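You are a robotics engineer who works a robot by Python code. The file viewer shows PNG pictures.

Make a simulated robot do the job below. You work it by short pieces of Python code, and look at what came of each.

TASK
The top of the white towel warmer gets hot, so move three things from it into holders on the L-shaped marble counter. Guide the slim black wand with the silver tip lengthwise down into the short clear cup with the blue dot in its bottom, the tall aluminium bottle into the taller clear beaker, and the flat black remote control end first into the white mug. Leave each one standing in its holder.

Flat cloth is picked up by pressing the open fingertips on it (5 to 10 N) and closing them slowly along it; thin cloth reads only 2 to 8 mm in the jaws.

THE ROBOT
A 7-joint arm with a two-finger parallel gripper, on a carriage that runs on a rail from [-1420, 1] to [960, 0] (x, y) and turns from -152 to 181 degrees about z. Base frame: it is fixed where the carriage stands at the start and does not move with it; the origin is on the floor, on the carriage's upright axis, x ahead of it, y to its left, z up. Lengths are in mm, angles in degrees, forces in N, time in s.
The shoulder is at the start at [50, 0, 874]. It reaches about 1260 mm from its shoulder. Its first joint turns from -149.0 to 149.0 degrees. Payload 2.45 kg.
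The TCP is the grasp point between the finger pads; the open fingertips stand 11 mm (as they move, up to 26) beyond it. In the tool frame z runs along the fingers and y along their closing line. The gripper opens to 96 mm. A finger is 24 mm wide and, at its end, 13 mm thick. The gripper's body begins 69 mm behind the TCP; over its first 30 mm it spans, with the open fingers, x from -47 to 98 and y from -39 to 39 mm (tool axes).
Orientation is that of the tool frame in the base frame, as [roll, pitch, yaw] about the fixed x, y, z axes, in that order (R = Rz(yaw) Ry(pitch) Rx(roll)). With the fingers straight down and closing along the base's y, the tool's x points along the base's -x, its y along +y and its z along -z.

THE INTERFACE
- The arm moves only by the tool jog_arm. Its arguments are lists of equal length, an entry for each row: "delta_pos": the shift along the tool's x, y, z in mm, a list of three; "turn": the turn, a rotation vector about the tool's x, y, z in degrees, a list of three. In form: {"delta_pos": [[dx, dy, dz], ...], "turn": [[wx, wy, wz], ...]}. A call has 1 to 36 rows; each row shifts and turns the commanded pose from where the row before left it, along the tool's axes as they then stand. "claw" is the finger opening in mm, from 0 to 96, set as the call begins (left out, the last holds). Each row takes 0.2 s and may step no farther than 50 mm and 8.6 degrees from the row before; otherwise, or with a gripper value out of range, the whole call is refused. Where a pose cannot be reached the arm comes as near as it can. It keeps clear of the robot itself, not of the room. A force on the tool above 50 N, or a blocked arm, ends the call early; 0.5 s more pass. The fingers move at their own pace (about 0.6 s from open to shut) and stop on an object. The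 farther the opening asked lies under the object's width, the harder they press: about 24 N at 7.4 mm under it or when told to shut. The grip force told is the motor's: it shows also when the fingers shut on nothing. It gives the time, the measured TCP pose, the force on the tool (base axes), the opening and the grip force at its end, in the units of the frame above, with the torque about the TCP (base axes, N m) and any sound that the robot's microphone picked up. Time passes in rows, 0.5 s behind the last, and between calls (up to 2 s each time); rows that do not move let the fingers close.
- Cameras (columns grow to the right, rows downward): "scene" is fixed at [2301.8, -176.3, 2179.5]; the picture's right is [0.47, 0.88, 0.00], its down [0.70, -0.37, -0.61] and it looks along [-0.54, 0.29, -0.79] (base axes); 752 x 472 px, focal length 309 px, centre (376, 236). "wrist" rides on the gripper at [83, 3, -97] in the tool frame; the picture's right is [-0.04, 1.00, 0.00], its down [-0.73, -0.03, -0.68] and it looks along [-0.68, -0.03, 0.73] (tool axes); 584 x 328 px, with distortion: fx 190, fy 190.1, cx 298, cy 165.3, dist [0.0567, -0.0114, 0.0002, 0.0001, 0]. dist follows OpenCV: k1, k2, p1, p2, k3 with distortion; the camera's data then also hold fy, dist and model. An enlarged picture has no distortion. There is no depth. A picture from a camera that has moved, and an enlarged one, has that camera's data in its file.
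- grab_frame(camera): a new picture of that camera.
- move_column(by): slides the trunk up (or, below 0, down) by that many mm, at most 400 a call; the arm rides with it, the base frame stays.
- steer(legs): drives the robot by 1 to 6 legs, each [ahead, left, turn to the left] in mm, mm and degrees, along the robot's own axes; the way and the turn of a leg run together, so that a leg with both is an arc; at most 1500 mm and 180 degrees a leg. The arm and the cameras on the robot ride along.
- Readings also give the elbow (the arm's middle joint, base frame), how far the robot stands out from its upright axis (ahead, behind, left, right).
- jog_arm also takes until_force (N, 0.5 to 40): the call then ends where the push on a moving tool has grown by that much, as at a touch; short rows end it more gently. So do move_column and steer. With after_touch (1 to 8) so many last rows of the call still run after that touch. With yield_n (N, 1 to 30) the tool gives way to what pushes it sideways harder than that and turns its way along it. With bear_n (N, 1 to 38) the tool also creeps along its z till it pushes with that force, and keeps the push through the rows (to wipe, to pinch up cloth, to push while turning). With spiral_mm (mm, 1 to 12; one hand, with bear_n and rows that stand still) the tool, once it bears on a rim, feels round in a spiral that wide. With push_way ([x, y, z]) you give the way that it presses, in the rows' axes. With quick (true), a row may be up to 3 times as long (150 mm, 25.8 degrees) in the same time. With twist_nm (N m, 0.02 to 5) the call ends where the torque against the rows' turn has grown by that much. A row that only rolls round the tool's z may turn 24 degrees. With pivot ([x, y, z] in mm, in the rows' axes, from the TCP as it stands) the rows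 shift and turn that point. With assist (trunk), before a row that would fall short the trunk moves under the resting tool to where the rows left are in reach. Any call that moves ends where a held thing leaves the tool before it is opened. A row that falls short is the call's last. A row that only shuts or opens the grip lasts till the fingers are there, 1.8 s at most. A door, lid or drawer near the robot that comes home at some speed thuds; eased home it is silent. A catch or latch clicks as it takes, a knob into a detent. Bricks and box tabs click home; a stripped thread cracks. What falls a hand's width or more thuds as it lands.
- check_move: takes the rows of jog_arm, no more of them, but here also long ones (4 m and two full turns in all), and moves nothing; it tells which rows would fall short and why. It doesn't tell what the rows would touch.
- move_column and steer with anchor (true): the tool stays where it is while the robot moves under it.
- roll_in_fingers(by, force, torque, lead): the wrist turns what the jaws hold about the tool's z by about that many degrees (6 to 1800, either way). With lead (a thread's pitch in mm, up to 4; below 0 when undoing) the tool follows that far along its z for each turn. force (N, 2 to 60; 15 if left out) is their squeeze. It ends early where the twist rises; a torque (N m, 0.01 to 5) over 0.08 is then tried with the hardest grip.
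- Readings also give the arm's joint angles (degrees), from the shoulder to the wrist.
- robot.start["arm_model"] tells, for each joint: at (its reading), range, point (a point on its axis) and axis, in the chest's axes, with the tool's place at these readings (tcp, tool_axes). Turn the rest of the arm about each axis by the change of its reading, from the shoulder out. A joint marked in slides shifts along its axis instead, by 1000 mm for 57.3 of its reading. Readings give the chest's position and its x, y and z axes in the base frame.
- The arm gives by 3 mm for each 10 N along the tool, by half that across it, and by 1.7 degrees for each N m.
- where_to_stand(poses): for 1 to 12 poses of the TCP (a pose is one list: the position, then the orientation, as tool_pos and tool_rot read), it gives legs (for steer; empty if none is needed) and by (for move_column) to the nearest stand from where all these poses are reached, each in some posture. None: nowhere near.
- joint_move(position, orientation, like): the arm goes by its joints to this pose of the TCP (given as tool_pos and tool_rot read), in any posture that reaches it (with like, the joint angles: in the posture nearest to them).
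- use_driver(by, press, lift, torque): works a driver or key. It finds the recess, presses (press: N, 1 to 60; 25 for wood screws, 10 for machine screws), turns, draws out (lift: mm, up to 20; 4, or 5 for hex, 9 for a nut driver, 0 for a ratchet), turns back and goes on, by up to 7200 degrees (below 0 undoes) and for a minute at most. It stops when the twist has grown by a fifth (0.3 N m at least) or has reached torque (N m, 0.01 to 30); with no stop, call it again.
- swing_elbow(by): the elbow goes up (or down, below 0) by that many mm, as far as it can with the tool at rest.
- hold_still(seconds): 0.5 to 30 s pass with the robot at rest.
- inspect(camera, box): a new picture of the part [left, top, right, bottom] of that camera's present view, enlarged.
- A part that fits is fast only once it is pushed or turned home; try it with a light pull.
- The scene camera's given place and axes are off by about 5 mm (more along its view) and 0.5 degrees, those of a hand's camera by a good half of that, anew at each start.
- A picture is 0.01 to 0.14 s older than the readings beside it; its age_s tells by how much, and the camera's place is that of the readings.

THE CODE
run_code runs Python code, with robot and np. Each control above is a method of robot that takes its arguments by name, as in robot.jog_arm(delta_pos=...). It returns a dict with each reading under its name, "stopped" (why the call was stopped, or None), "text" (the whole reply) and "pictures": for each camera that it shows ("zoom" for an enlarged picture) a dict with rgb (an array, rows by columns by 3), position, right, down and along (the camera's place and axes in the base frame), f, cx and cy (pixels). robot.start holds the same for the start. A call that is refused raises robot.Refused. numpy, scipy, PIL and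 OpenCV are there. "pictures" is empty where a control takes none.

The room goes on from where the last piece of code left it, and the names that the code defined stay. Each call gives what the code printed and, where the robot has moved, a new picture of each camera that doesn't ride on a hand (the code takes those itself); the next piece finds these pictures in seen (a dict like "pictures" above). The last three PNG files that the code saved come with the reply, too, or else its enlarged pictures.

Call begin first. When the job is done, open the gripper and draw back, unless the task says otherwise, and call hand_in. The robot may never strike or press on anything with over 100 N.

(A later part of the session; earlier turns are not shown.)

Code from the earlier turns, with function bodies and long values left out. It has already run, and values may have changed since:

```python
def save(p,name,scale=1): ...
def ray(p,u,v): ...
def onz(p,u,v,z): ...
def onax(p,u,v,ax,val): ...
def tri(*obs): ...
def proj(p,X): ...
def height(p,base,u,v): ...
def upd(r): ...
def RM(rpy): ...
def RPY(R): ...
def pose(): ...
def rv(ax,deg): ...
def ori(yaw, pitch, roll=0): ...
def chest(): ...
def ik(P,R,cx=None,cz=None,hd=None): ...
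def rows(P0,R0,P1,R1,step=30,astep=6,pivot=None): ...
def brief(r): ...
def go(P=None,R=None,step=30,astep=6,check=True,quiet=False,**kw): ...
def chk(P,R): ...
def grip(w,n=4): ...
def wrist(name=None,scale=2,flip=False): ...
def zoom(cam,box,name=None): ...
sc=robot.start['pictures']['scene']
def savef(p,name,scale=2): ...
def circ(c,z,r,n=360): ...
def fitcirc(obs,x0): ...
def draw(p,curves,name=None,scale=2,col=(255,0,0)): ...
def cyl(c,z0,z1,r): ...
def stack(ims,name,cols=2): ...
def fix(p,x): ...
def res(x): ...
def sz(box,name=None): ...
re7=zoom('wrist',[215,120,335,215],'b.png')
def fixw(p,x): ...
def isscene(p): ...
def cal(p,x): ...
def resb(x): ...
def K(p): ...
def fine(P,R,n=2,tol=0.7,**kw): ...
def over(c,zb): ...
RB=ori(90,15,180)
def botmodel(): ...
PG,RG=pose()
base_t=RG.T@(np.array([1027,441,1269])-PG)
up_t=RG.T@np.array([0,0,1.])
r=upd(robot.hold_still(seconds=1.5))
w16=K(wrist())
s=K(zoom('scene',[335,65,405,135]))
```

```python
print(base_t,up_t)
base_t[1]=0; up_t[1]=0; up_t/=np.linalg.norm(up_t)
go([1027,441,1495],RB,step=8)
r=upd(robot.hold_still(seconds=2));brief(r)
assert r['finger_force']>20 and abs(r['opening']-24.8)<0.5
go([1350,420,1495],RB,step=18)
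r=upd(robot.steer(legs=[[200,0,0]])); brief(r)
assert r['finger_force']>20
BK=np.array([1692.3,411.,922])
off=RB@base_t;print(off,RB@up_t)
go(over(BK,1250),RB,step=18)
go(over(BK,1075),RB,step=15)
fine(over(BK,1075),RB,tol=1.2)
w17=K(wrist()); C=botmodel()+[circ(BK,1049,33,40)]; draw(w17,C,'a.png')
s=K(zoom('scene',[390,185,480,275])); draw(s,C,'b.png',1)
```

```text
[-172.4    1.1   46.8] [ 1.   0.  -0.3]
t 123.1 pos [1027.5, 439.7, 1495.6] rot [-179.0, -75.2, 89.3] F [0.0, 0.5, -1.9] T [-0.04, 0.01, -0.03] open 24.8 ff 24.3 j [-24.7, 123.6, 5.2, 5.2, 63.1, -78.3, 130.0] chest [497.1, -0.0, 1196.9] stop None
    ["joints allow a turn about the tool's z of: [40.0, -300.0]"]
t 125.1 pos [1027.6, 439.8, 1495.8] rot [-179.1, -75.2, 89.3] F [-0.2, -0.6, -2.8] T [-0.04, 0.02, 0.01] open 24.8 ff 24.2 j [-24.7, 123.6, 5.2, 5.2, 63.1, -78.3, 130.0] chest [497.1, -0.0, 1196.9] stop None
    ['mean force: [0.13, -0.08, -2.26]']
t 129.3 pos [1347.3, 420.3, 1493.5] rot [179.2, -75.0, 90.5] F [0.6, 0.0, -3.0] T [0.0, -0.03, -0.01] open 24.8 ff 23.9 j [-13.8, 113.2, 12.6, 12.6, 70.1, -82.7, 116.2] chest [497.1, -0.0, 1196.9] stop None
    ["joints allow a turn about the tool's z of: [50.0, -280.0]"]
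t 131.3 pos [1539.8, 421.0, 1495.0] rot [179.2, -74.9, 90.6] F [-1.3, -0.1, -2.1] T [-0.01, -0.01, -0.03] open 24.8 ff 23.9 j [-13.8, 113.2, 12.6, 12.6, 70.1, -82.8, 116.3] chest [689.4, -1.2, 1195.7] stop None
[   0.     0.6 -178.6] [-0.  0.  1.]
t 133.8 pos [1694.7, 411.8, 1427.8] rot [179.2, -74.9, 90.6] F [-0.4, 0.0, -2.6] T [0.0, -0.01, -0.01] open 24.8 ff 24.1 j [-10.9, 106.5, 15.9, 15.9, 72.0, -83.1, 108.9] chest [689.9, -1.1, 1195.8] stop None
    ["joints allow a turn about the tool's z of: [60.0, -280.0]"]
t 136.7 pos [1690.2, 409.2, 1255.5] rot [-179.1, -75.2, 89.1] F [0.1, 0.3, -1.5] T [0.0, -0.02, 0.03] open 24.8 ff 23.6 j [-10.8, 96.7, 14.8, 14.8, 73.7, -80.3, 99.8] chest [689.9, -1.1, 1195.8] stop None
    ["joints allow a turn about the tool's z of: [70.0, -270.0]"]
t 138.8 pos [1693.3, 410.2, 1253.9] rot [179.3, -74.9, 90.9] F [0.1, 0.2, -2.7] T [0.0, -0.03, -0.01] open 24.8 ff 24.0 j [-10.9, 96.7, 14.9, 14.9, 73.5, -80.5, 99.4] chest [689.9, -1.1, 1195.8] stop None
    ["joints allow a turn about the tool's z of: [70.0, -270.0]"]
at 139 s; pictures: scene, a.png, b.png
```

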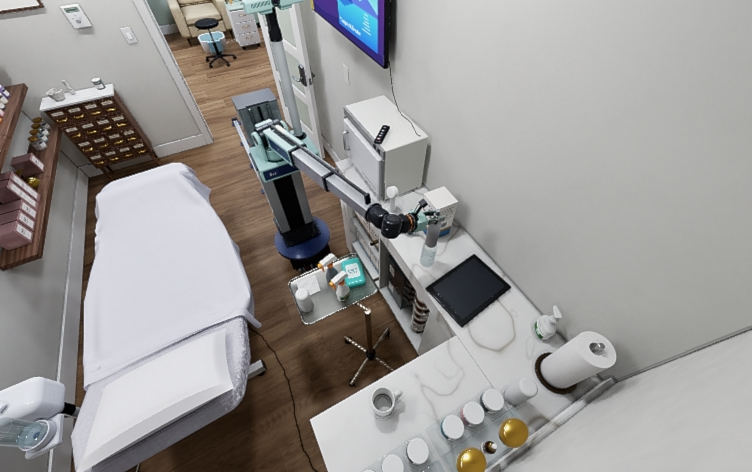

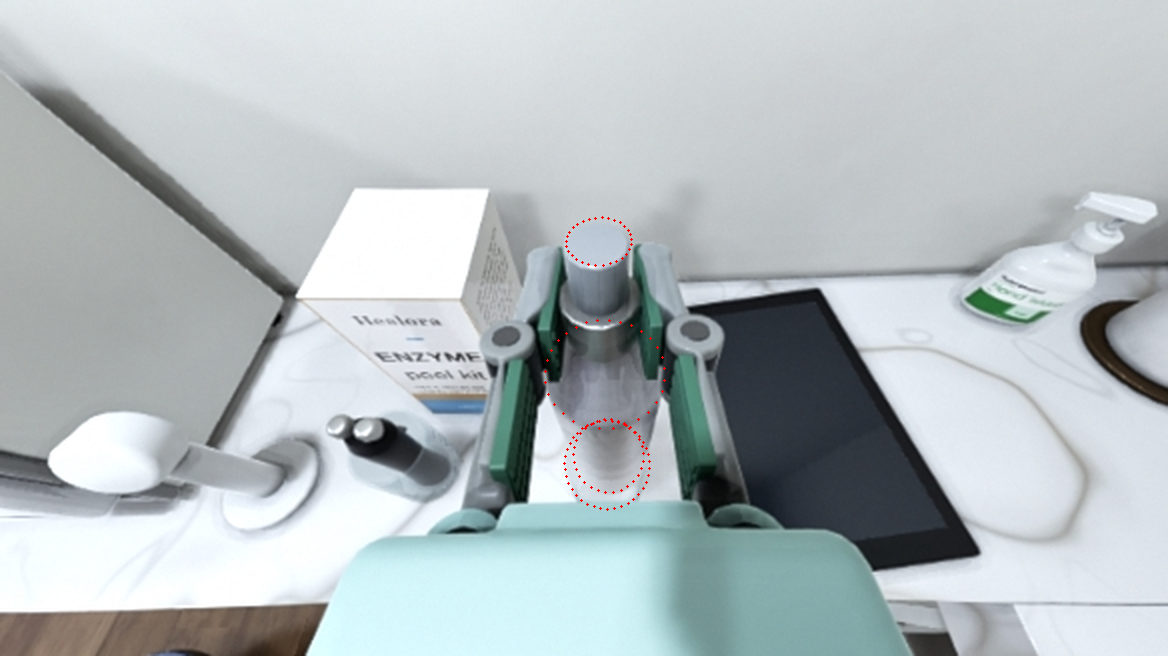

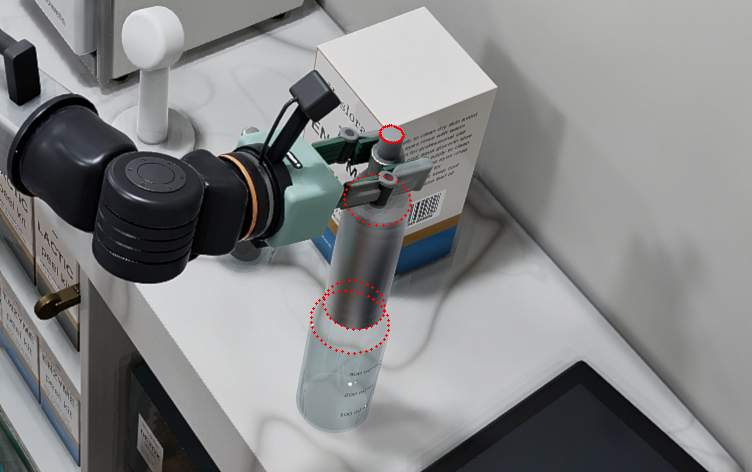

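```python
go(over(BK,1056),RB,step=4,until_force=2.5)
r=upd(robot.hold_still(seconds=0.5));brief(r)
P,R=pose();print('base',P+R@base_t)
C=[botmodel()[0],circ(BK,1049,33,30)]
wz=K(zoom('wrist',[265,200,345,262])); stack([draw(wz,[],scale=1),draw(wz,C,scale=1)],'a.png')
s=K(zoom('scene',[405,222,455,270])); stack([draw(s,[],scale=1),draw(s,C,scale=1)],'b.png')
```

```text
t 140.4 pos [1691.6, 409.5, 1235.0] rot [-179.0, -75.3, 88.9] F [-0.7, 0.0, -2.7] T [0.0, 0.0, 0.01] open 24.8 ff 23.8 j [-10.8, 95.5, 14.8, 14.8, 73.8, -79.8, 98.8] chest [689.9, -1.1, 1195.8] stop None
    ["joints allow a turn about the tool's z of: [70.0, -270.0]"]
t 140.9 pos [1692.1, 409.4, 1234.9] rot [-179.0, -75.1, 88.6] F [0.8, 0.0, -2.8] T [-0.01, 0.02, 0.01] open 24.8 ff 23.8 j [-10.8, 95.5, 14.8, 14.8, 73.8, -79.9, 98.8] chest [689.9, -1.1, 1195.8] stop None
    ['mean force: [0.12, 0.17, -2.83]']
base [1691.3  410.3 1056.3]
at 141 s; pictures: scene, a.png, b.png
```

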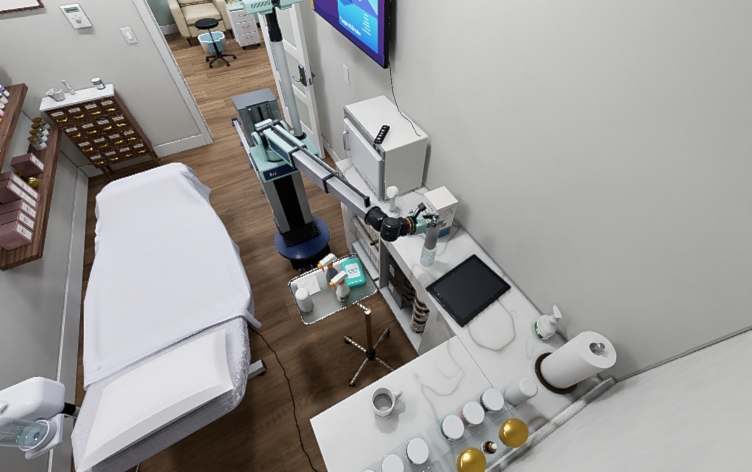

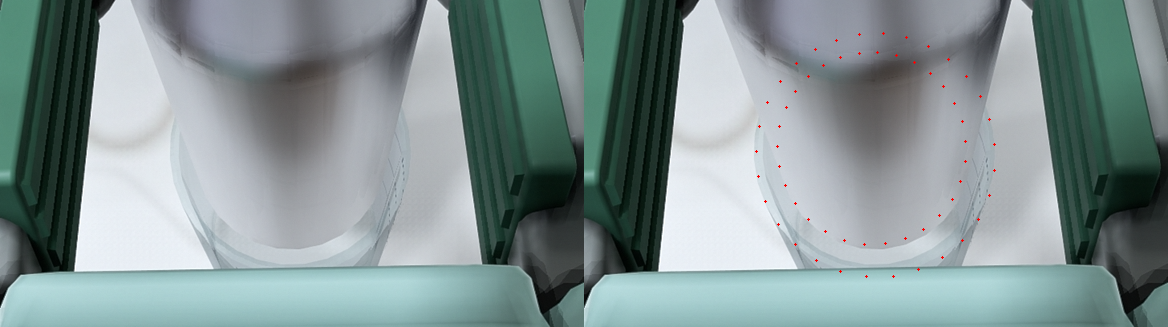

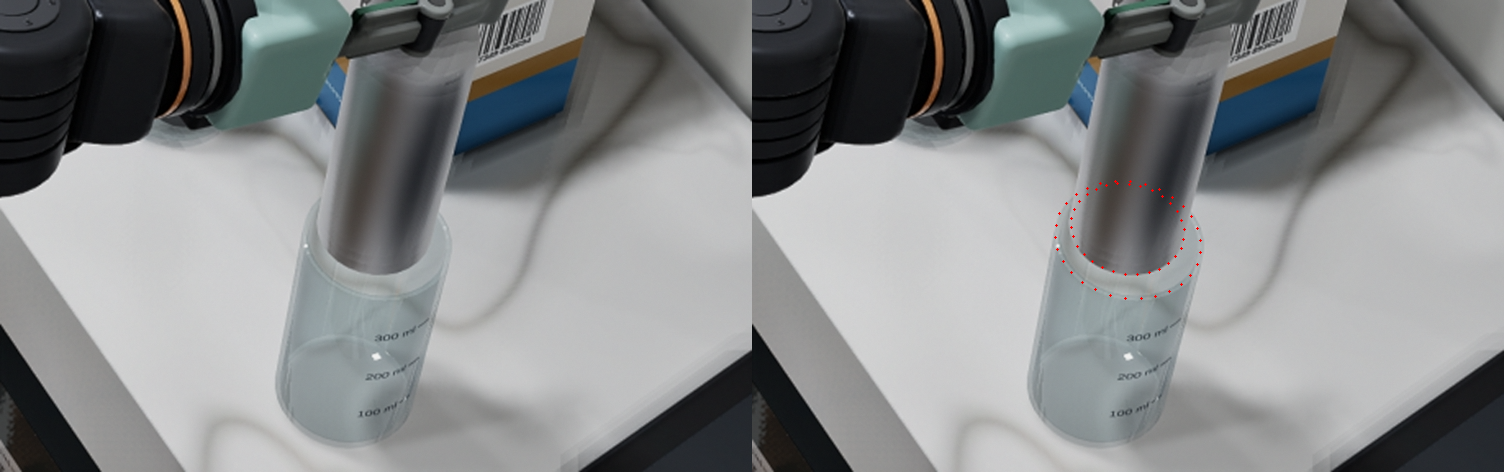

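```python
r=go(over(BK,1030),RB,step=2,until_force=2.5)
if not r['stopped']:
    r=go(over(BK,935),RB,step=5,until_force=2.5)
if not r['stopped']:
    r=go(over(BK,915),RB,step=1,until_force=2.8)
r=upd(robot.hold_still(seconds=1));brief(r)
P,R=pose();print('base',P+R@base_t)
w18=K(wrist('a.png'))
s=K(zoom('scene',[395,205,470,275],'b.png'))
```

```text
t 144.1 pos [1692.1, 412.0, 1207.9] rot [-178.9, -75.1, 89.2] F [-0.7, 0.4, -2.2] T [0.01, 0.01, -0.02] open 24.8 ff 24.2 j [-10.9, 94.0, 14.8, 14.8, 74.2, -79.8, 97.2] chest [689.9, -1.1, 1195.8] stop None
    ["joints allow a turn about the tool's z of: [70.0, -270.0]"]
t 148.6 pos [1691.4, 409.7, 1114.0] rot [178.7, -74.7, 91.5] F [-0.7, 0.6, -3.0] T [0.08, 0.02, -0.02] open 24.8 ff 23.5 j [-10.9, 88.6, 14.7, 14.7, 74.5, -78.3, 91.4] chest [689.9, -1.1, 1195.8] stop None
    ["joints allow a turn about the tool's z of: [80.0, -260.0]"]
t 152.8 pos [1692.3, 410.3, 1099.7] rot [179.7, -75.0, 90.2] F [0.1, -0.3, 0.5] T [0.05, 0.0, -0.04] open 24.8 ff 23.7 j [-10.9, 87.7, 14.7, 14.7, 75.0, -77.7, 90.8] chest [689.7, -1.3, 1195.8] stop stopped in row 19: the force on the tool changed by as much as was asked; the commanded pose now lies on the row's line, as far along as the tool got
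    ["joints allow a turn about the tool's z of: [80.0, -260.0]", "stopped in row 19: the force on the tool changed by as much as was asked; the commanded pose now lies on the row's line, as far along as the tool got"]
t 153.8 pos [1692.3, 410.4, 1099.7] rot [179.7, -74.8, 90.2] F [0.4, -0.1, -0.3] T [0.04, -0.01, -0.01] open 24.8 ff 23.9 j [-10.9, 87.7, 14.7, 14.7, 75.0, -77.7, 90.8] chest [689.7, -1.2, 1195.8] stop None
    ['mean force: [-0.16, -0.11, 0.26]']
base [1692.5  410.4  921.1]
at 154 s; pictures: scene, a.png, b.png
```

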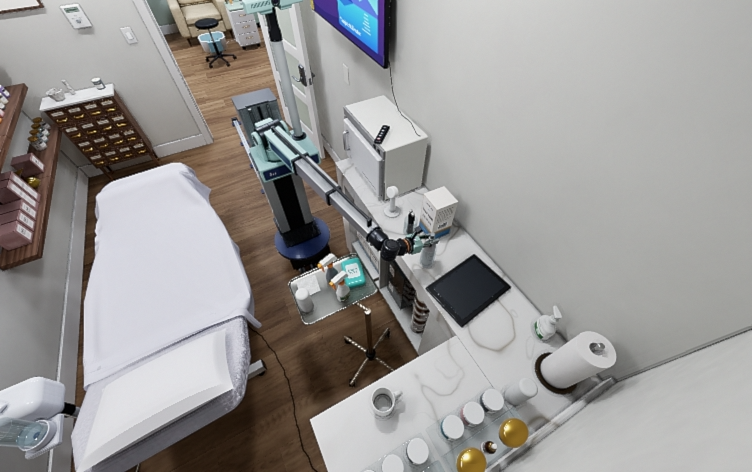

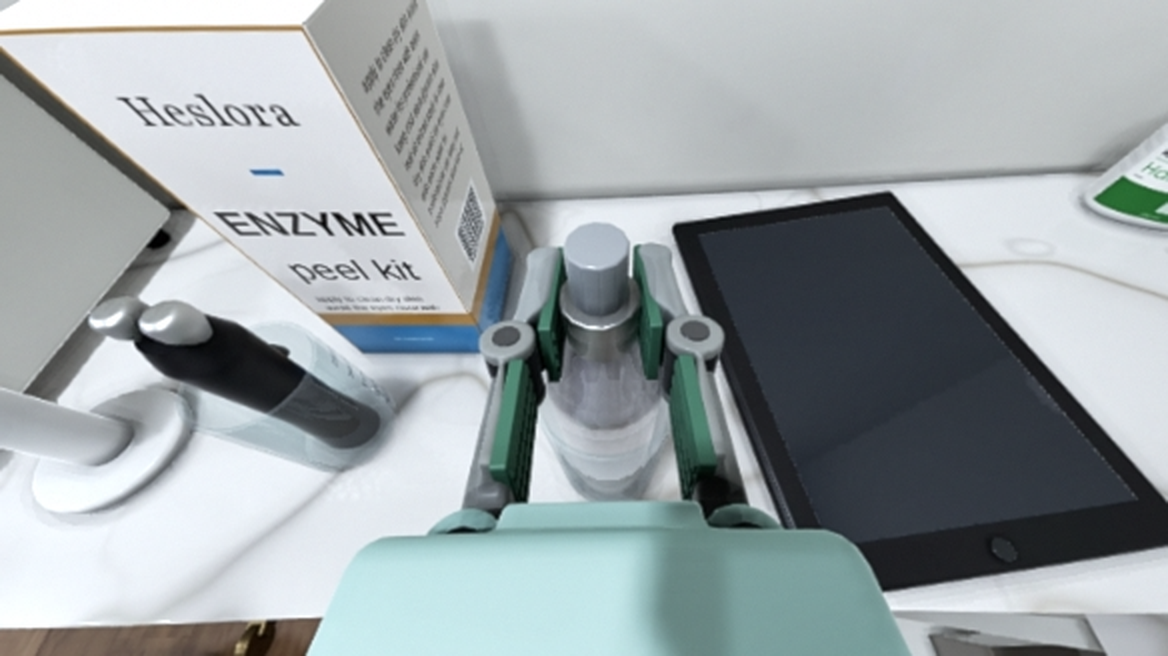

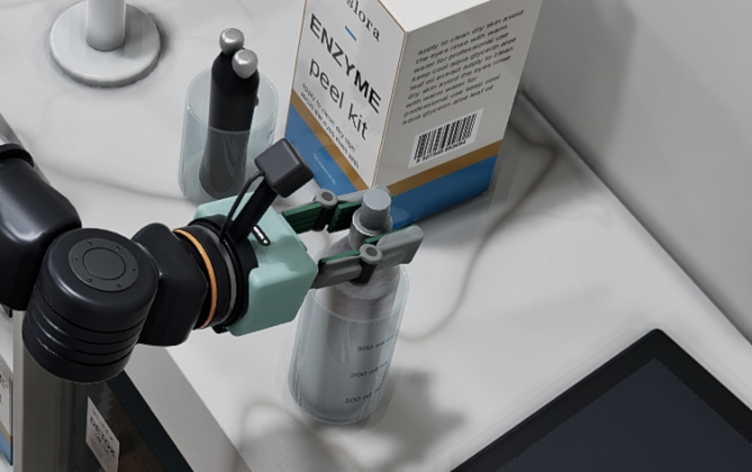

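```python
grip(32,4)
grip(65,4)
P,R=pose()
go(P+[0,-35,8],R,step=8)
go(P+[0,-120,70],R,step=20)
w19=K(wrist('a.png'))
s=K(zoom('scene',[395,205,470,275],'b.png'))
draw(re7,[],'c.png',2)
```

```text
t 155.8 pos [1692.3, 410.4, 1099.7] rot [179.7, -74.8, 90.2] F [-0.7, 0.0, 0.2] T [0.0, -0.01, 0.01] open 32.1 ff 0.0 j [-10.9, 87.7, 14.7, 14.7, 75.0, -77.7, 90.8] chest [689.7, -1.2, 1195.8] stop None
    ['mean force: [0.23, 0.02, -0.14]', "joints allow a turn about the tool's z of: [80.0, -260.0]"]
t 157.2 pos [1692.5, 410.9, 1100.5] rot [179.7, -74.8, 90.2] F [0.2, -0.6, 0.4] T [0.04, -0.02, 0.02] open 65.1 ff 0.0 j [-10.9, 87.7, 14.7, 14.7, 75.0, -77.7, 90.8] chest [689.7, -1.2, 1195.8] stop None
    ['mean force: [0.02, 0.05, -0.11]', "joints allow a turn about the tool's z of: [80.0, -260.0]"]
t 158.7 pos [1691.9, 374.2, 1107.7] rot [179.7, -74.8, 90.2] F [-0.7, 0.1, -0.4] T [0.01, 0.03, -0.04] open 65.1 ff 0.2 j [-8.8, 88.1, 14.5, 14.5, 74.9, -79.9, 90.7] chest [689.7, -1.2, 1195.8] stop None
    ["joints allow a turn about the tool's z of: [80.0, -260.0]"]
t 160.5 pos [1690.9, 292.0, 1172.0] rot [179.5, -74.7, 90.2] F [-0.1, -0.3, -0.3] T [-0.01, 0.0, 0.02] open 65.1 ff 0.1 j [-3.9, 92.0, 14.2, 14.2, 74.6, -85.6, 93.1] chest [689.8, -1.2, 1195.8] stop None
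    ["joints allow a turn about the tool's z of: [70.0, -260.0]"]
at 160 s; pictures: scene, a.png, b.png, c.png
```

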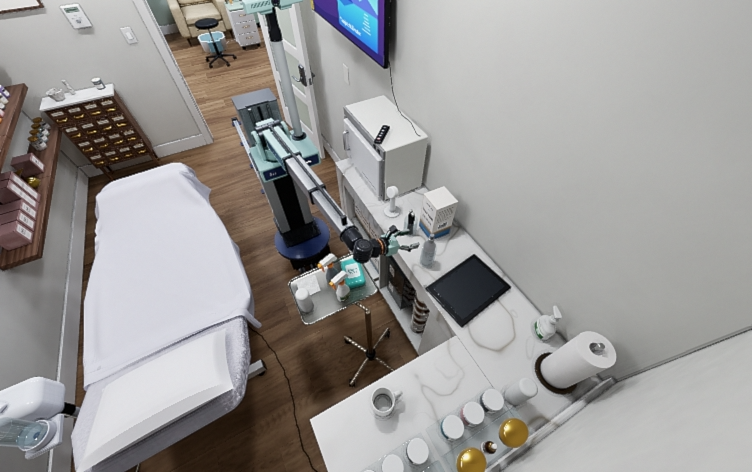

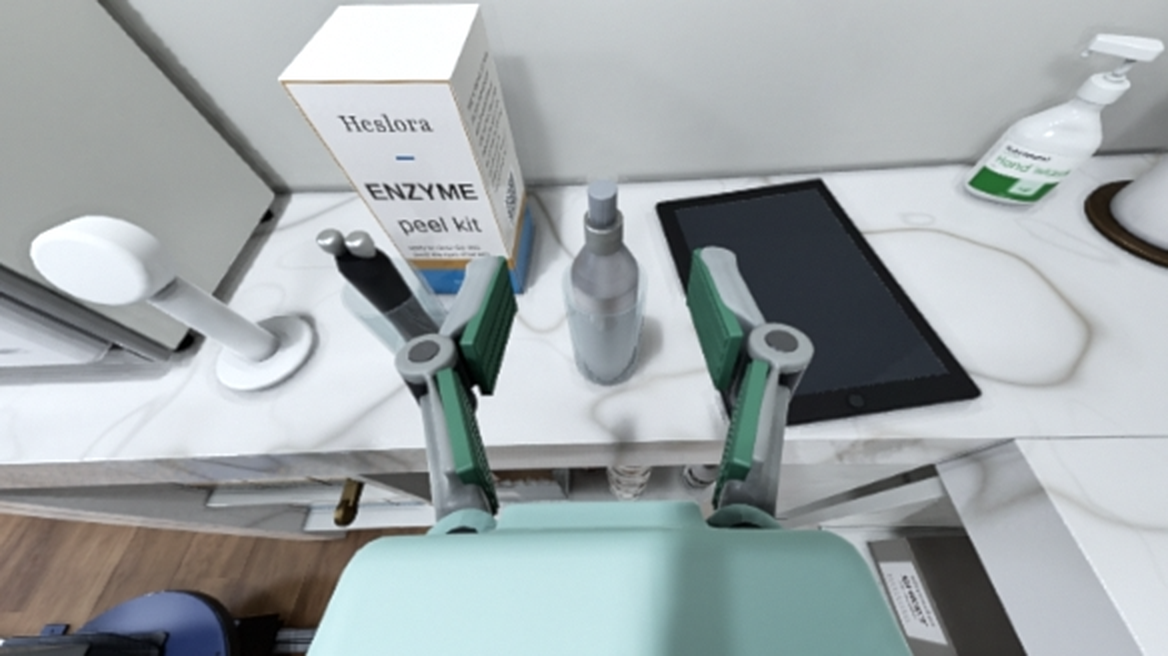

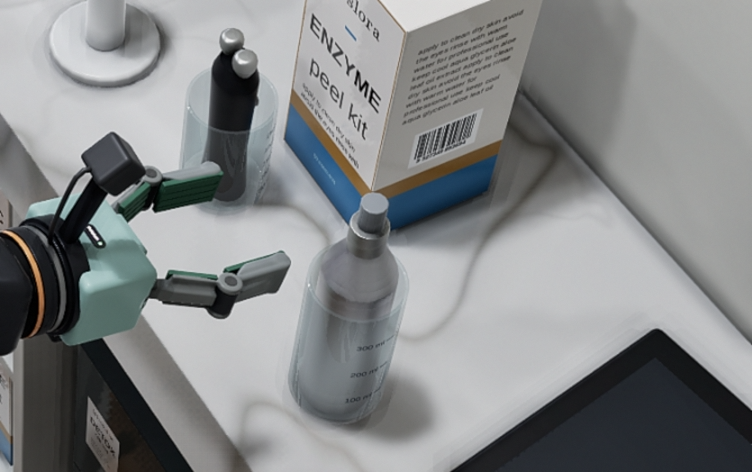

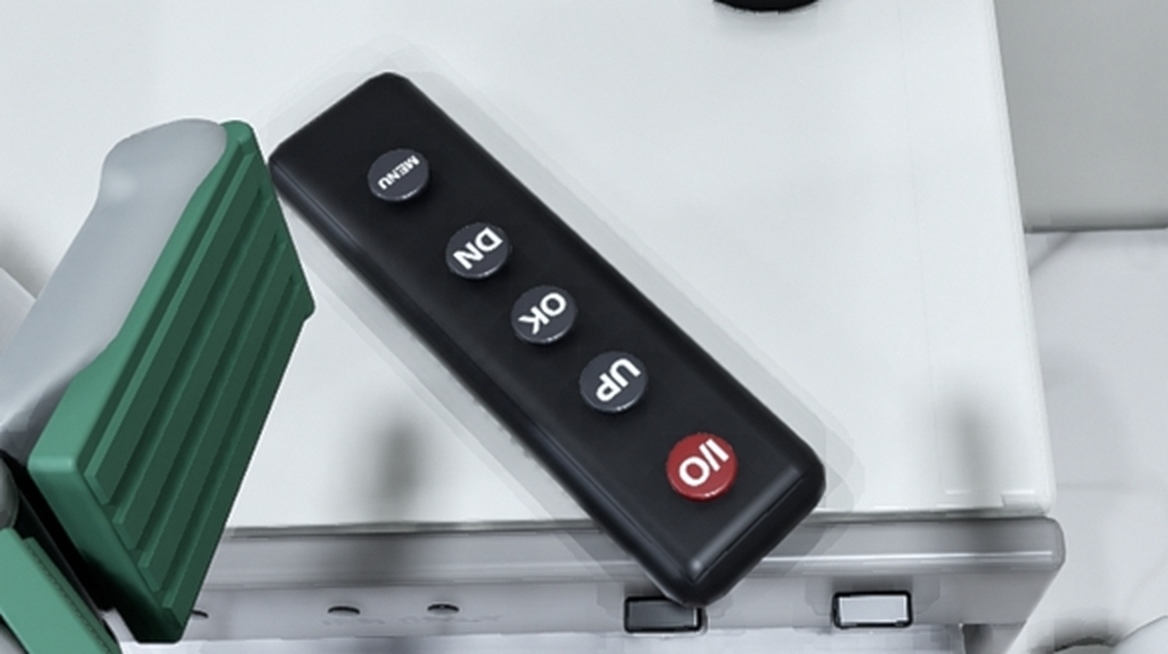

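```python
a=np.array([1107.7-1175.9,499.9-428.3,0]);a/=np.linalg.norm(a);bq=np.cross([0,0,1],a);red=np.array([1175.9,428.3,0])
print(np.degrees(np.arctan2(a[1],a[0])))
for nm,(u,v),z in [('far end',(165,56),1283),('near end',(383,277),1277),('right side',(300,133),1282),('left side',(245,214),1274)]:
    X=onz(K(re7),u,v,z);print(nm,X,(X-red)@a,(X-red)@bq)
RR=ori(133.6,90,0)
print(ik([1167,438,1293],RR,cx=270));print(ik([1167,438,1360],RR,cx=270))
for p in (70,50,30,10,0): print(p,ik([1400,150,1350],ori(-40,p,180),cx=500))
print(ik([2115,-60,1035],ori(-30,0,180),cx=900));print(ik([2115,-60,1150],ori(-30,0,180),cx=900))
go([1560,200,1350],ori(90,25,180))
go([1520,180,1370],ori(90,40,90),astep=8)
go([1520,180,1370],ori(90,55,0),astep=8)
r=upd(robot.steer(legs=[[-420,0,0]])); brief(r)
```

```text
133.60681505161426
far end [1088.6  520.2 1283. ] 126.7689377479863 -0.13414910594046728
near end [1187.7  413.7 1277. ] -18.753970543515077 1.5290712434583742
right side [1153.1  477.4 1282. ] 51.28722986669195 -17.38413860694028
left side [1129.9  443.4 1274. ] 42.667609848741996 22.894452817925693
{'W': array([1167. ,  438. , 1509.7]), 'j1': np.float64(-26.2), 'el': np.float64(18.2), 'L': 1004, 'w1': array([   0. , -108.2, -106.2]), 'w2': array([-180. ,  108.2,   73.8])}
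{'W': array([1167. ,  438. , 1576.7]), 'j1': np.float64(-26.2), 'el': np.float64(21.8), 'L': 1027, 'w1': array([   0. , -111.8, -106.2]), 'w2': array([-180. ,  111.8,   73.8])}
70 {'W': array([1343.2,  197.6, 1553.6]), 'j1': np.float64(-12.8), 'el': np.float64(23.6), 'L': 892, 'w1': array([ -16.4, -101.1, -130.9]), 'w2': array([163.6, 101.1,  49.1])}
50 {'W': array([1293.3,  239.5, 1516. ]), 'j1': np.float64(-16.7), 'el': np.float64(22.3), 'L': 844, 'w1': array([ -33. ,  -88.5, -128.4]), 'w2': array([147. ,  88.5,  51.6])}
30 {'W': array([1256.2,  270.6, 1458.3]), 'j1': np.float64(-19.8), 'el': np.float64(19.1), 'L': 801, 'w1': array([ -51.1,  -76.5, -121.8]), 'w2': array([128.9,  76.5,  58.2])}
10 {'W': array([1236.5,  287.2, 1387.6]), 'j1': np.float64(-21.5), 'el': np.float64(14.5), 'L': 769, 'w1': array([ -72.2,  -66.8, -110.6]), 'w2': array([107.8,  66.8,  69.4])}
0 {'W': array([1234. ,  289.3, 1350. ]), 'j1': np.float64(-21.7), 'el': np.float64(11.7), 'L': 759, 'w1': array([ -84.1,  -63.5, -103.1]), 'w2': array([95.9, 63.5, 76.9])}
{'W': array([1927.3,   48.3, 1035. ]), 'j1': np.float64(-1.6), 'el': np.float64(-9.3), 'L': 992, 'w1': array([-104.1,  -34. ,  -73.1]), 'w2': array([ 75.9,  34. , 106.9])}
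{'W': array([1927.3,   48.3, 1150. ]), 'j1': np.float64(-1.6), 'el': np.float64(-2.7), 'L': 980, 'w1': array([-94.1, -32.9, -85.1]), 'w2': array([85.9, 32.9, 94.9])}
t 162.7 pos [1561.4, 201.1, 1348.2] rot [-179.5, -65.1, 89.4] F [0.0, -0.1, 0.3] T [0.04, -0.01, 0.0] open 65.1 ff 0.0 j [0.7, 106.5, 11.4, 11.4, 66.0, -96.5, 105.5] chest [689.7, -1.2, 1195.8] stop None
    ["joints allow a turn about the tool's z of: [60.0, -270.0]"]
t 165.7 pos [1520.9, 177.5, 1369.8] rot [129.9, 0.1, -179.9] F [-0.3, 0.0, -0.3] T [0.0, 0.0, -0.03] open 65.1 ff 0.0 j [0.2, 111.9, 10.9, 10.9, 52.0, -103.2, 17.4] chest [689.7, -1.2, 1195.8] stop None
    ["joints allow a turn about the tool's z of: [150.0, -190.0]"]
t 168.6 pos [1520.8, 179.7, 1370.1] rot [179.7, 34.8, -90.3] F [-0.9, -0.8, 0.0] T [0.02, -0.03, 0.05] open 65.1 ff 0.0 j [-3.1, 114.2, 11.4, 11.4, 36.7, -107.5, -72.2] chest [689.7, -1.2, 1195.8] stop None
    ["joints allow a turn about the tool's z of: [240.0, -100.0]"]
t 171.4 pos [1111.7, 185.8, 1371.7] rot [179.7, 34.9, -89.9] F [0.0, 0.1, -0.5] T [0.05, -0.01, -0.02] open 65.1 ff 0.1 j [-3.1, 114.2, 11.4, 11.4, 36.7, -107.5, -72.1] chest [281.8, -0.9, 1197.1] stop None
at 171 s; pictures: scene
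```

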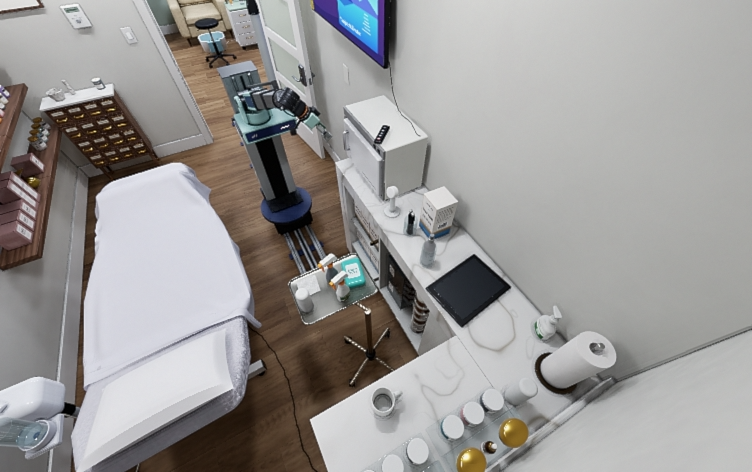

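```python
G=red+a*14
go([1166,320,1355],RR)
go([G[0],G[1],1350],RR,step=20,claw=70)
fine([G[0],G[1],1350],RR,n=1,tol=1.2)
def rect(c,a,b,s0,s1,w,z,n=20):
    c=np.array([c[0],c[1],z]);o=[]
    for t in np.linspace(s0,s1,n): o+= [c+a*t+b*w/2,c+a*t-b*w/2]
    for t in np.linspace(-w/2,w/2,7): o+= [c+a*s0+b*t,c+a*s1+b*t]
    return np.array(o)
w20=K(wrist('a.png'))
rz=K(zoom('wrist',[225,60,385,220]))
draw(rz,[rect(red,a,bq,-19,127,41,1280)],'b.png')
```

```text
t 174.1 pos [1165.0, 321.8, 1353.1] rot [179.8, -0.1, -46.4] F [0.5, 0.8, -0.2] T [-0.01, -0.01, 0.0] open 65.1 ff 0.2 j [-19.6, 112.7, 14.6, 14.6, -0.2, -112.9, -112.6] chest [281.5, -0.5, 1197.1] stop None
    ["joints allow a turn about the tool's z of: [280.0, -60.0]"]
t 176.0 pos [1165.1, 436.6, 1352.0] rot [-179.8, 0.0, -46.6] F [0.2, -0.5, 0.4] T [-0.05, 0.01, 0.04] open 69.9 ff 0.1 j [-26.1, 111.6, 15.8, 15.8, -0.1, -111.4, -105.9] chest [281.5, -0.7, 1197.1] stop None
    ["joints allow a turn about the tool's z of: [270.0, -60.0]"]
t 176.6 pos [1168.1, 438.6, 1348.8] rot [-179.8, 0.0, -46.6] F [-0.5, 0.1, -0.9] T [-0.01, -0.02, 0.05] open 69.9 ff 0.1 j [-26.2, 111.4, 15.9, 15.9, 0.0, -111.2, -105.9] chest [281.6, -0.7, 1197.1] stop None
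    ["joints allow a turn about the tool's z of: [270.0, -60.0]"]
at 177 s; pictures: scene, a.png, b.png
```

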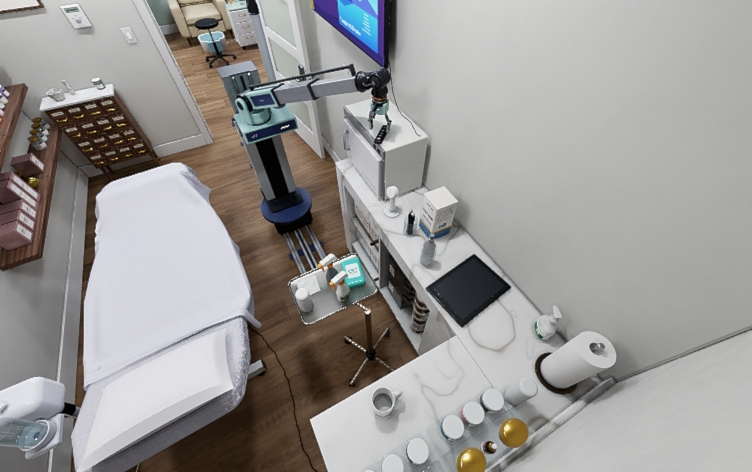

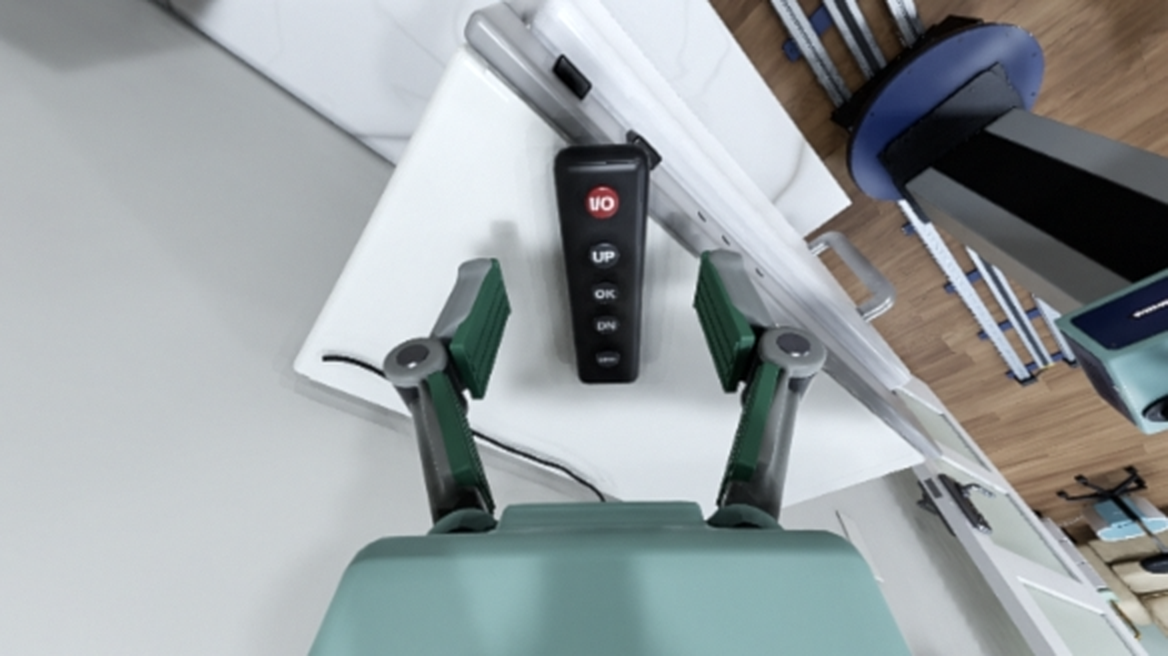

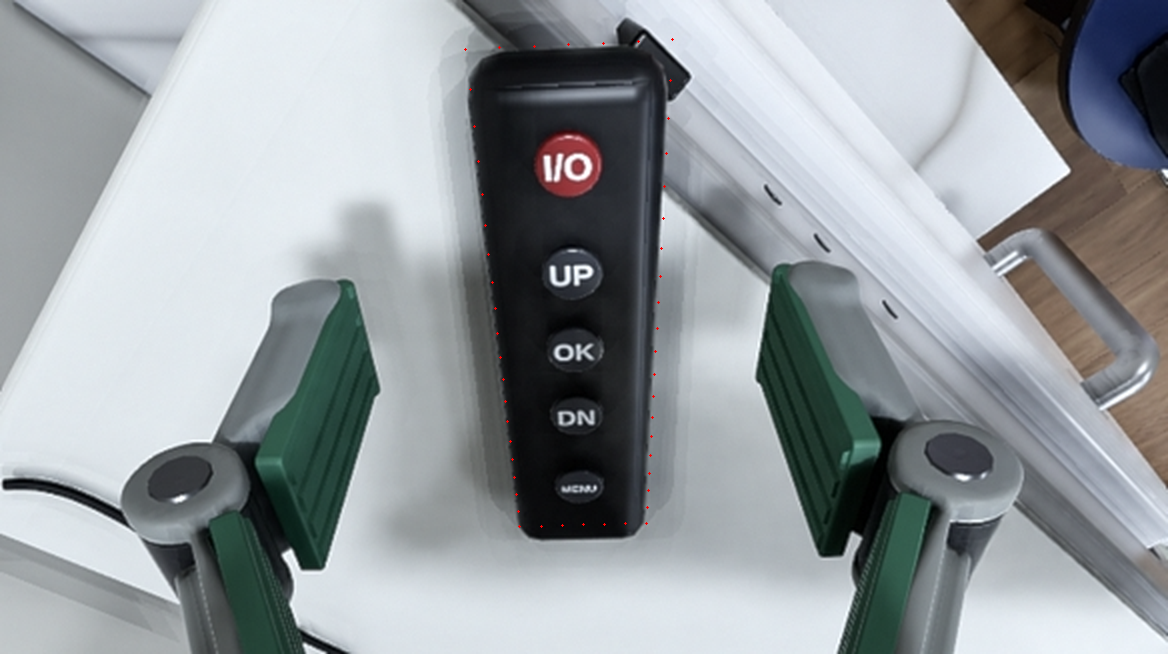

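```python
G=G-bq*0.4
grip(54,3)
go([G[0],G[1],1322],RR,step=7)
fine([G[0],G[1],1322],RR,n=2,tol=1.0)
r=go([G[0],G[1],1300],RR,step=3,until_force=2.5)
if not r['stopped']: r=go([G[0],G[1],1288],RR,step=1,until_force=2.0)
r=upd(robot.hold_still(seconds=0.6));brief(r)
w21=K(wrist('a.png'))
s=K(zoom('scene',[355,105,415,160],'b.png'))
```

```text
t 177.7 pos [1168.1, 438.7, 1348.8] rot [-179.8, -0.1, -46.0] F [-0.4, 0.7, 0.4] T [0.04, 0.0, 0.02] open 54.1 ff 0.0 j [-26.2, 111.4, 15.9, 15.9, 0.0, -111.2, -106.4] chest [281.5, -0.7, 1197.1] stop None
    ['mean force: [0.13, -0.15, 0.16]', "joints allow a turn about the tool's z of: [270.0, -60.0]"]
t 179.2 pos [1166.1, 440.2, 1322.0] rot [179.5, 0.3, -46.5] F [0.4, -0.1, 0.6] T [0.0, -0.01, -0.01] open 54.1 ff 0.1 j [-26.3, 109.9, 15.6, 15.6, 0.1, -110.4, -105.7] chest [281.6, -0.7, 1197.1] stop None
    ["joints allow a turn about the tool's z of: [270.0, -60.0]"]
t 180.2 pos [1165.8, 438.9, 1323.2] rot [-179.8, 0.0, -46.5] F [0.5, -0.3, 0.1] T [0.02, 0.0, 0.03] open 54.1 ff 0.1 j [-26.2, 110.0, 15.5, 15.5, 0.0, -109.8, -105.8] chest [281.5, -0.7, 1197.1] stop None
    ["joints allow a turn about the tool's z of: [270.0, -60.0]"]
t 182.4 pos [1167.4, 438.2, 1300.1] rot [179.6, -0.3, -46.4] F [0.2, -0.1, 0.1] T [-0.01, -0.01, 0.01] open 54.1 ff 0.0 j [-26.2, 108.7, 15.4, 15.4, -0.3, -109.0, -105.9] chest [281.5, -0.7, 1197.1] stop None
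    ["joints allow a turn about the tool's z of: [270.0, -60.0]"]
t 185.3 pos [1166.5, 439.0, 1291.9] rot [-179.9, -0.1, -46.5] F [-0.3, 0.8, 0.3] T [-0.02, -0.01, 0.0] open 54.1 ff 0.0 j [-26.3, 108.3, 15.3, 15.3, 0.0, -108.1, -105.8] chest [281.5, -0.7, 1197.1] stop stopped in row 12: the force on the tool changed by as much as was asked; the commanded pose now lies on the row's line, as far along as the tool got
    ["joints allow a turn about the tool's z of: [270.0, -60.0]", "stopped in row 12: the force on the tool changed by as much as was asked; the commanded pose now lies on the row's line, as far along as the tool got"]
t 185.9 pos [1166.6, 438.9, 1291.9] rot [-179.9, -0.1, -46.5] F [-0.7, -0.2, -0.5] T [0.03, -0.01, -0.01] open 54.1 ff 0.1 j [-26.3, 108.3, 15.3, 15.3, 0.0, -108.1, -105.8] chest [281.5, -0.7, 1197.1] stop None
    ['mean force: [0.3, -0.28, 0.06]']
at 186 s; pictures: scene, a.png, b.png
```

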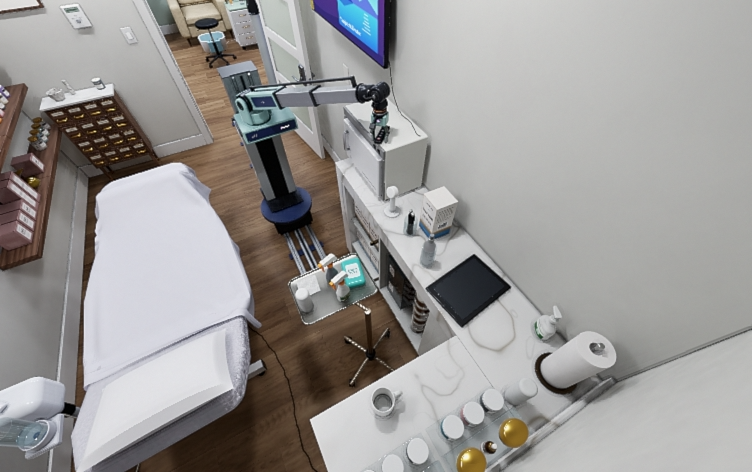

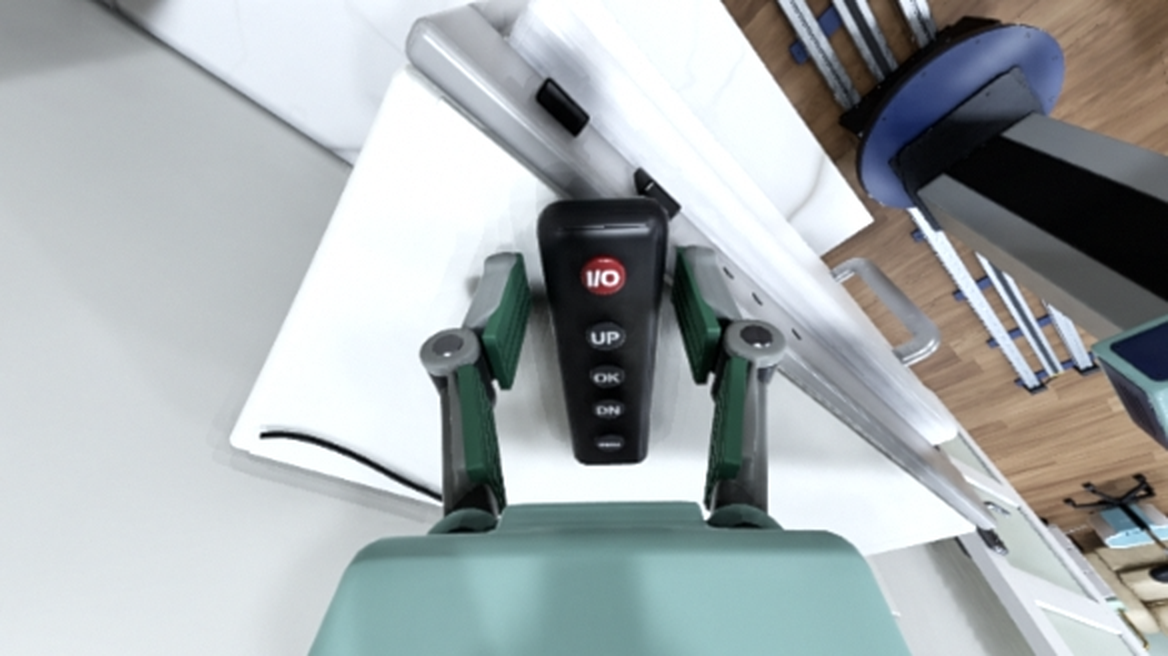

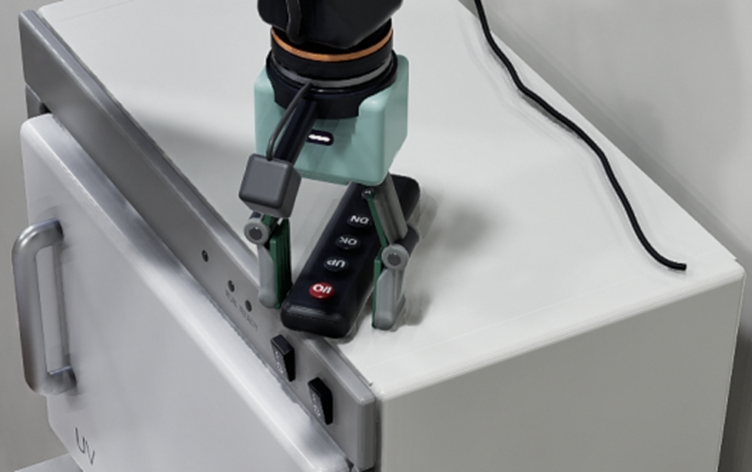

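```python
P,R=pose()
r=upd(robot.jog_arm(delta_pos=[[0,0,-1.5]]*2,turn=[[0,0,0]]*2));brief(r)
grip(46,3)
grip(0,6)
r=upd(robot.hold_still(seconds=1));brief(r)
PG,RG=pose()
wg=K(wrist())
go(PG+[0,0,10],RG,step=2)
r=upd(robot.hold_still(seconds=1.5));brief(r)
w22=K(wrist('a.png'))
s=K(zoom('scene',[355,105,415,160],'b.png'))
```

```text
t 186.6 pos [1166.4, 440.2, 1293.6] rot [-179.9, -0.1, -46.5] F [-0.1, -0.9, 0.7] T [-0.01, 0.0, 0.01] open 54.1 ff 0.1 j [-26.3, 108.4, 15.3, 15.3, 0.0, -108.2, -105.8] chest [281.5, -0.7, 1197.1] stop None
    ["joints allow a turn about the tool's z of: [270.0, -60.0]"]
t 187.5 pos [1166.4, 440.2, 1293.7] rot [-179.9, -0.1, -46.5] F [0.1, 0.0, 0.8] T [-0.03, 0.01, -0.01] open 46.0 ff 0.0 j [-26.3, 108.4, 15.3, 15.3, 0.0, -108.3, -105.8] chest [281.5, -0.7, 1197.1] stop None
    ['mean force: [-0.23, 0.12, 0.15]', "joints allow a turn about the tool's z of: [270.0, -60.0]"]
t 189.3 pos [1166.3, 440.2, 1293.9] rot [-179.8, 0.0, -46.6] F [-0.1, 0.1, -0.1] T [0.04, -0.05, 0.01] open 41.7 ff 24.4 j [-26.3, 108.4, 15.3, 15.3, 0.1, -108.2, -105.8] chest [281.5, -0.7, 1197.1] stop None
    ['mean force: [0.07, 0.02, 0.15]', "joints allow a turn about the tool's z of: [270.0, -60.0]"]
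t 190.3 pos [1166.3, 440.2, 1293.9] rot [-179.8, 0.0, -46.6] F [-0.1, 0.4, 0.4] T [0.02, -0.01, -0.02] open 41.7 ff 23.7 j [-26.3, 108.4, 15.3, 15.3, 0.1, -108.2, -105.8] chest [281.5, -0.7, 1197.1] stop None
    ['mean force: [0.19, -0.25, -0.21]']
t 191.8 pos [1166.7, 438.1, 1304.3] rot [-179.8, -0.1, -46.6] F [-0.7, -0.2, -1.1] T [-0.03, -0.04, 0.01] open 41.7 ff 23.9 j [-26.2, 109.0, 15.4, 15.4, 0.0, -108.8, -105.9] chest [281.6, -0.7, 1197.1] stop None
    ["joints allow a turn about the tool's z of: [270.0, -60.0]"]
t 193.3 pos [1166.7, 438.0, 1304.3] rot [-179.8, -0.1, -46.6] F [-0.2, -0.2, -0.1] T [-0.02, -0.04, 0.02] open 41.7 ff 23.8 j [-26.2, 109.0, 15.4, 15.4, 0.0, -108.8, -105.9] chest [281.6, -0.6, 1197.1] stop None
    ['mean force: [-0.12, -0.01, -1.09]']
at 193 s; pictures: scene, a.png, b.png
```

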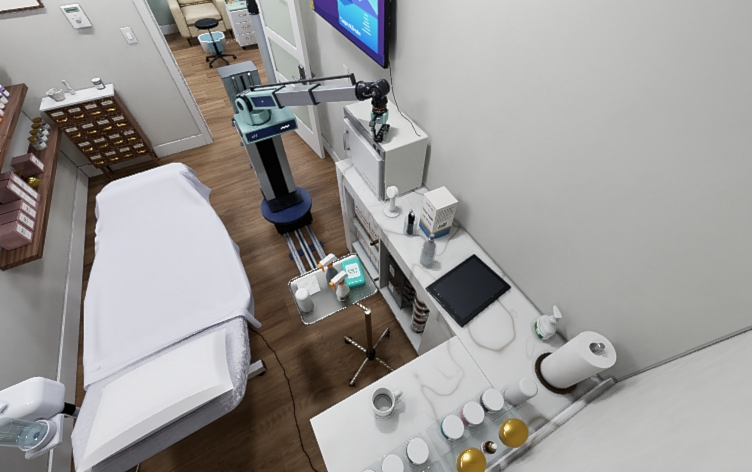

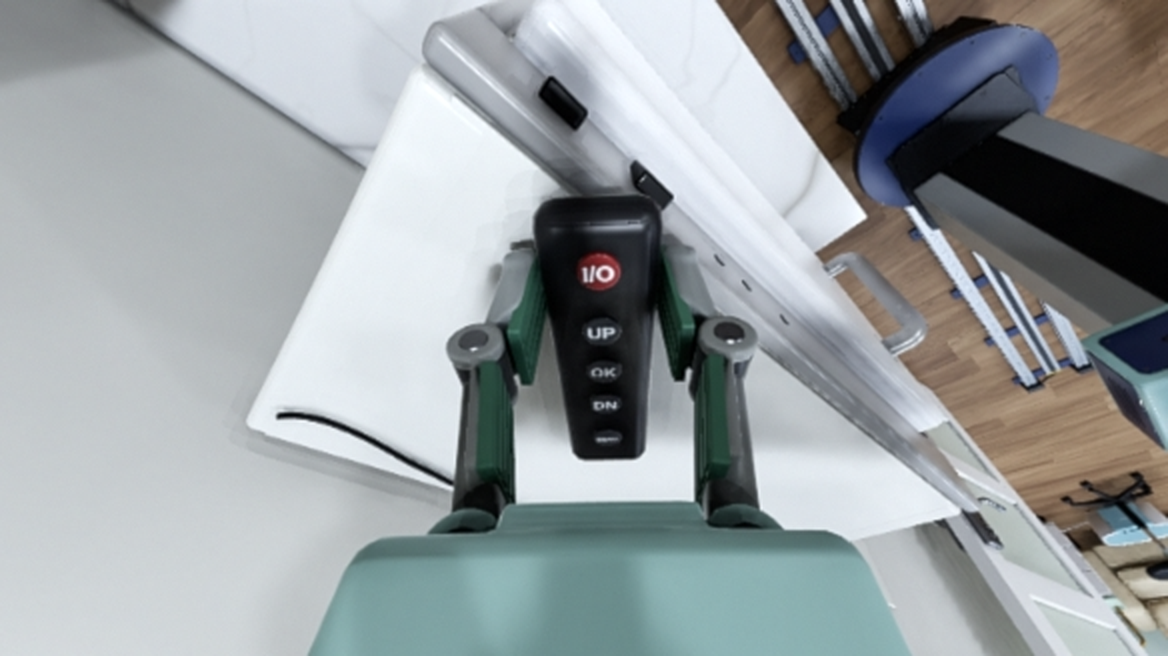

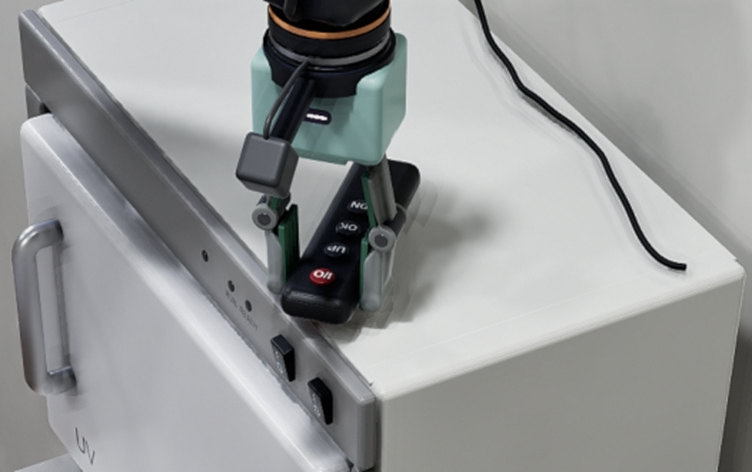

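```python
# remote in the tool frame: centre of its far end, and of its near end
far_t=RG.T@(np.array([*(red+a*127)[:2],1277.5])-PG); near_t=RG.T@(np.array([*(red-a*19)[:2],1277.5])-PG)
far_t[1]=0;near_t[1]=0;print(far_t,near_t)
def remmodel():
    P,R=pose();o=[]
    for dz in (-8.5,8.5):
        for t in np.linspace(0,1,12):
            for y in (-21,21): o.append(P+R@(far_t*t+near_t*(1-t)+[0,y,dz]))
        for y in np.linspace(-21,21,7):
            for e in (far_t,near_t): o.append(P+R@(e+[0,y,dz]))
    return [np.array(o)]
go([1167,438,1350],RR,step=8)
r=go([1185,415,1400],ori(-46.4,65,180),step=10,astep=3); assert r['finger_force']>20
r=go([1230,370,1450],ori(-43,30,180),step=10,astep=3); assert r['finger_force']>20
r=go([1300,280,1440],ori(-35,0,180),step=12,astep=3)
w23=K(wrist()); draw(w23,remmodel(),'a.png')
q=proj(K(sc),[pose()[0]+[0,0,-30]])[0]
s=K(zoom('scene',[q[0]-45,q[1]-35,q[0]+45,q[1]+35])); draw(s,remmodel(),'b.png',1)
```

```text
[-111.8    0.    16.4] [34.2  0.  16.4]
t 195.0 pos [1167.7, 438.6, 1349.6] rot [-180.0, 0.4, -46.0] F [0.1, -0.6, -0.6] T [-0.07, -0.05, 0.0] open 41.7 ff 23.6 j [-26.2, 111.4, 15.9, 15.9, 0.4, -111.5, -106.3] chest [281.6, -0.7, 1197.1] stop None
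    ["joints allow a turn about the tool's z of: [270.0, -60.0]"]
t 197.3 pos [1184.9, 417.1, 1400.6] rot [179.9, -25.1, -46.3] F [-0.4, -0.6, -1.8] T [-0.03, -0.03, 0.02] open 41.7 ff 24.0 j [-30.0, 113.4, 15.7, 15.7, -25.7, -106.2, -111.1] chest [281.6, -0.6, 1197.1] stop None
    ["joints allow a turn about the tool's z of: [280.0, -60.0]"]
t 200.3 pos [1230.0, 368.6, 1450.1] rot [-179.9, -60.0, -43.2] F [0.2, -0.6, -1.5] T [0.02, 0.0, -0.01] open 41.7 ff 23.4 j [-31.6, 111.7, 14.8, 14.8, -57.3, -89.6, -115.5] chest [281.6, -0.7, 1197.1] stop None
    ["joints allow a turn about the tool's z of: [280.0, -50.0]"]
t 203.1 pos [1298.5, 281.0, 1438.9] rot [65.1, -89.9, 79.8] F [0.4, -0.4, -0.2] T [0.01, -0.01, 0.0] open 41.7 ff 23.3 j [-25.7, 105.3, 13.1, 13.1, -82.2, -63.3, -107.3] chest [281.6, -0.7, 1197.1] stop None
    ["joints allow a turn about the tool's z of: [280.0, -60.0]"]
at 203 s; pictures: scene, a.png, b.png
```

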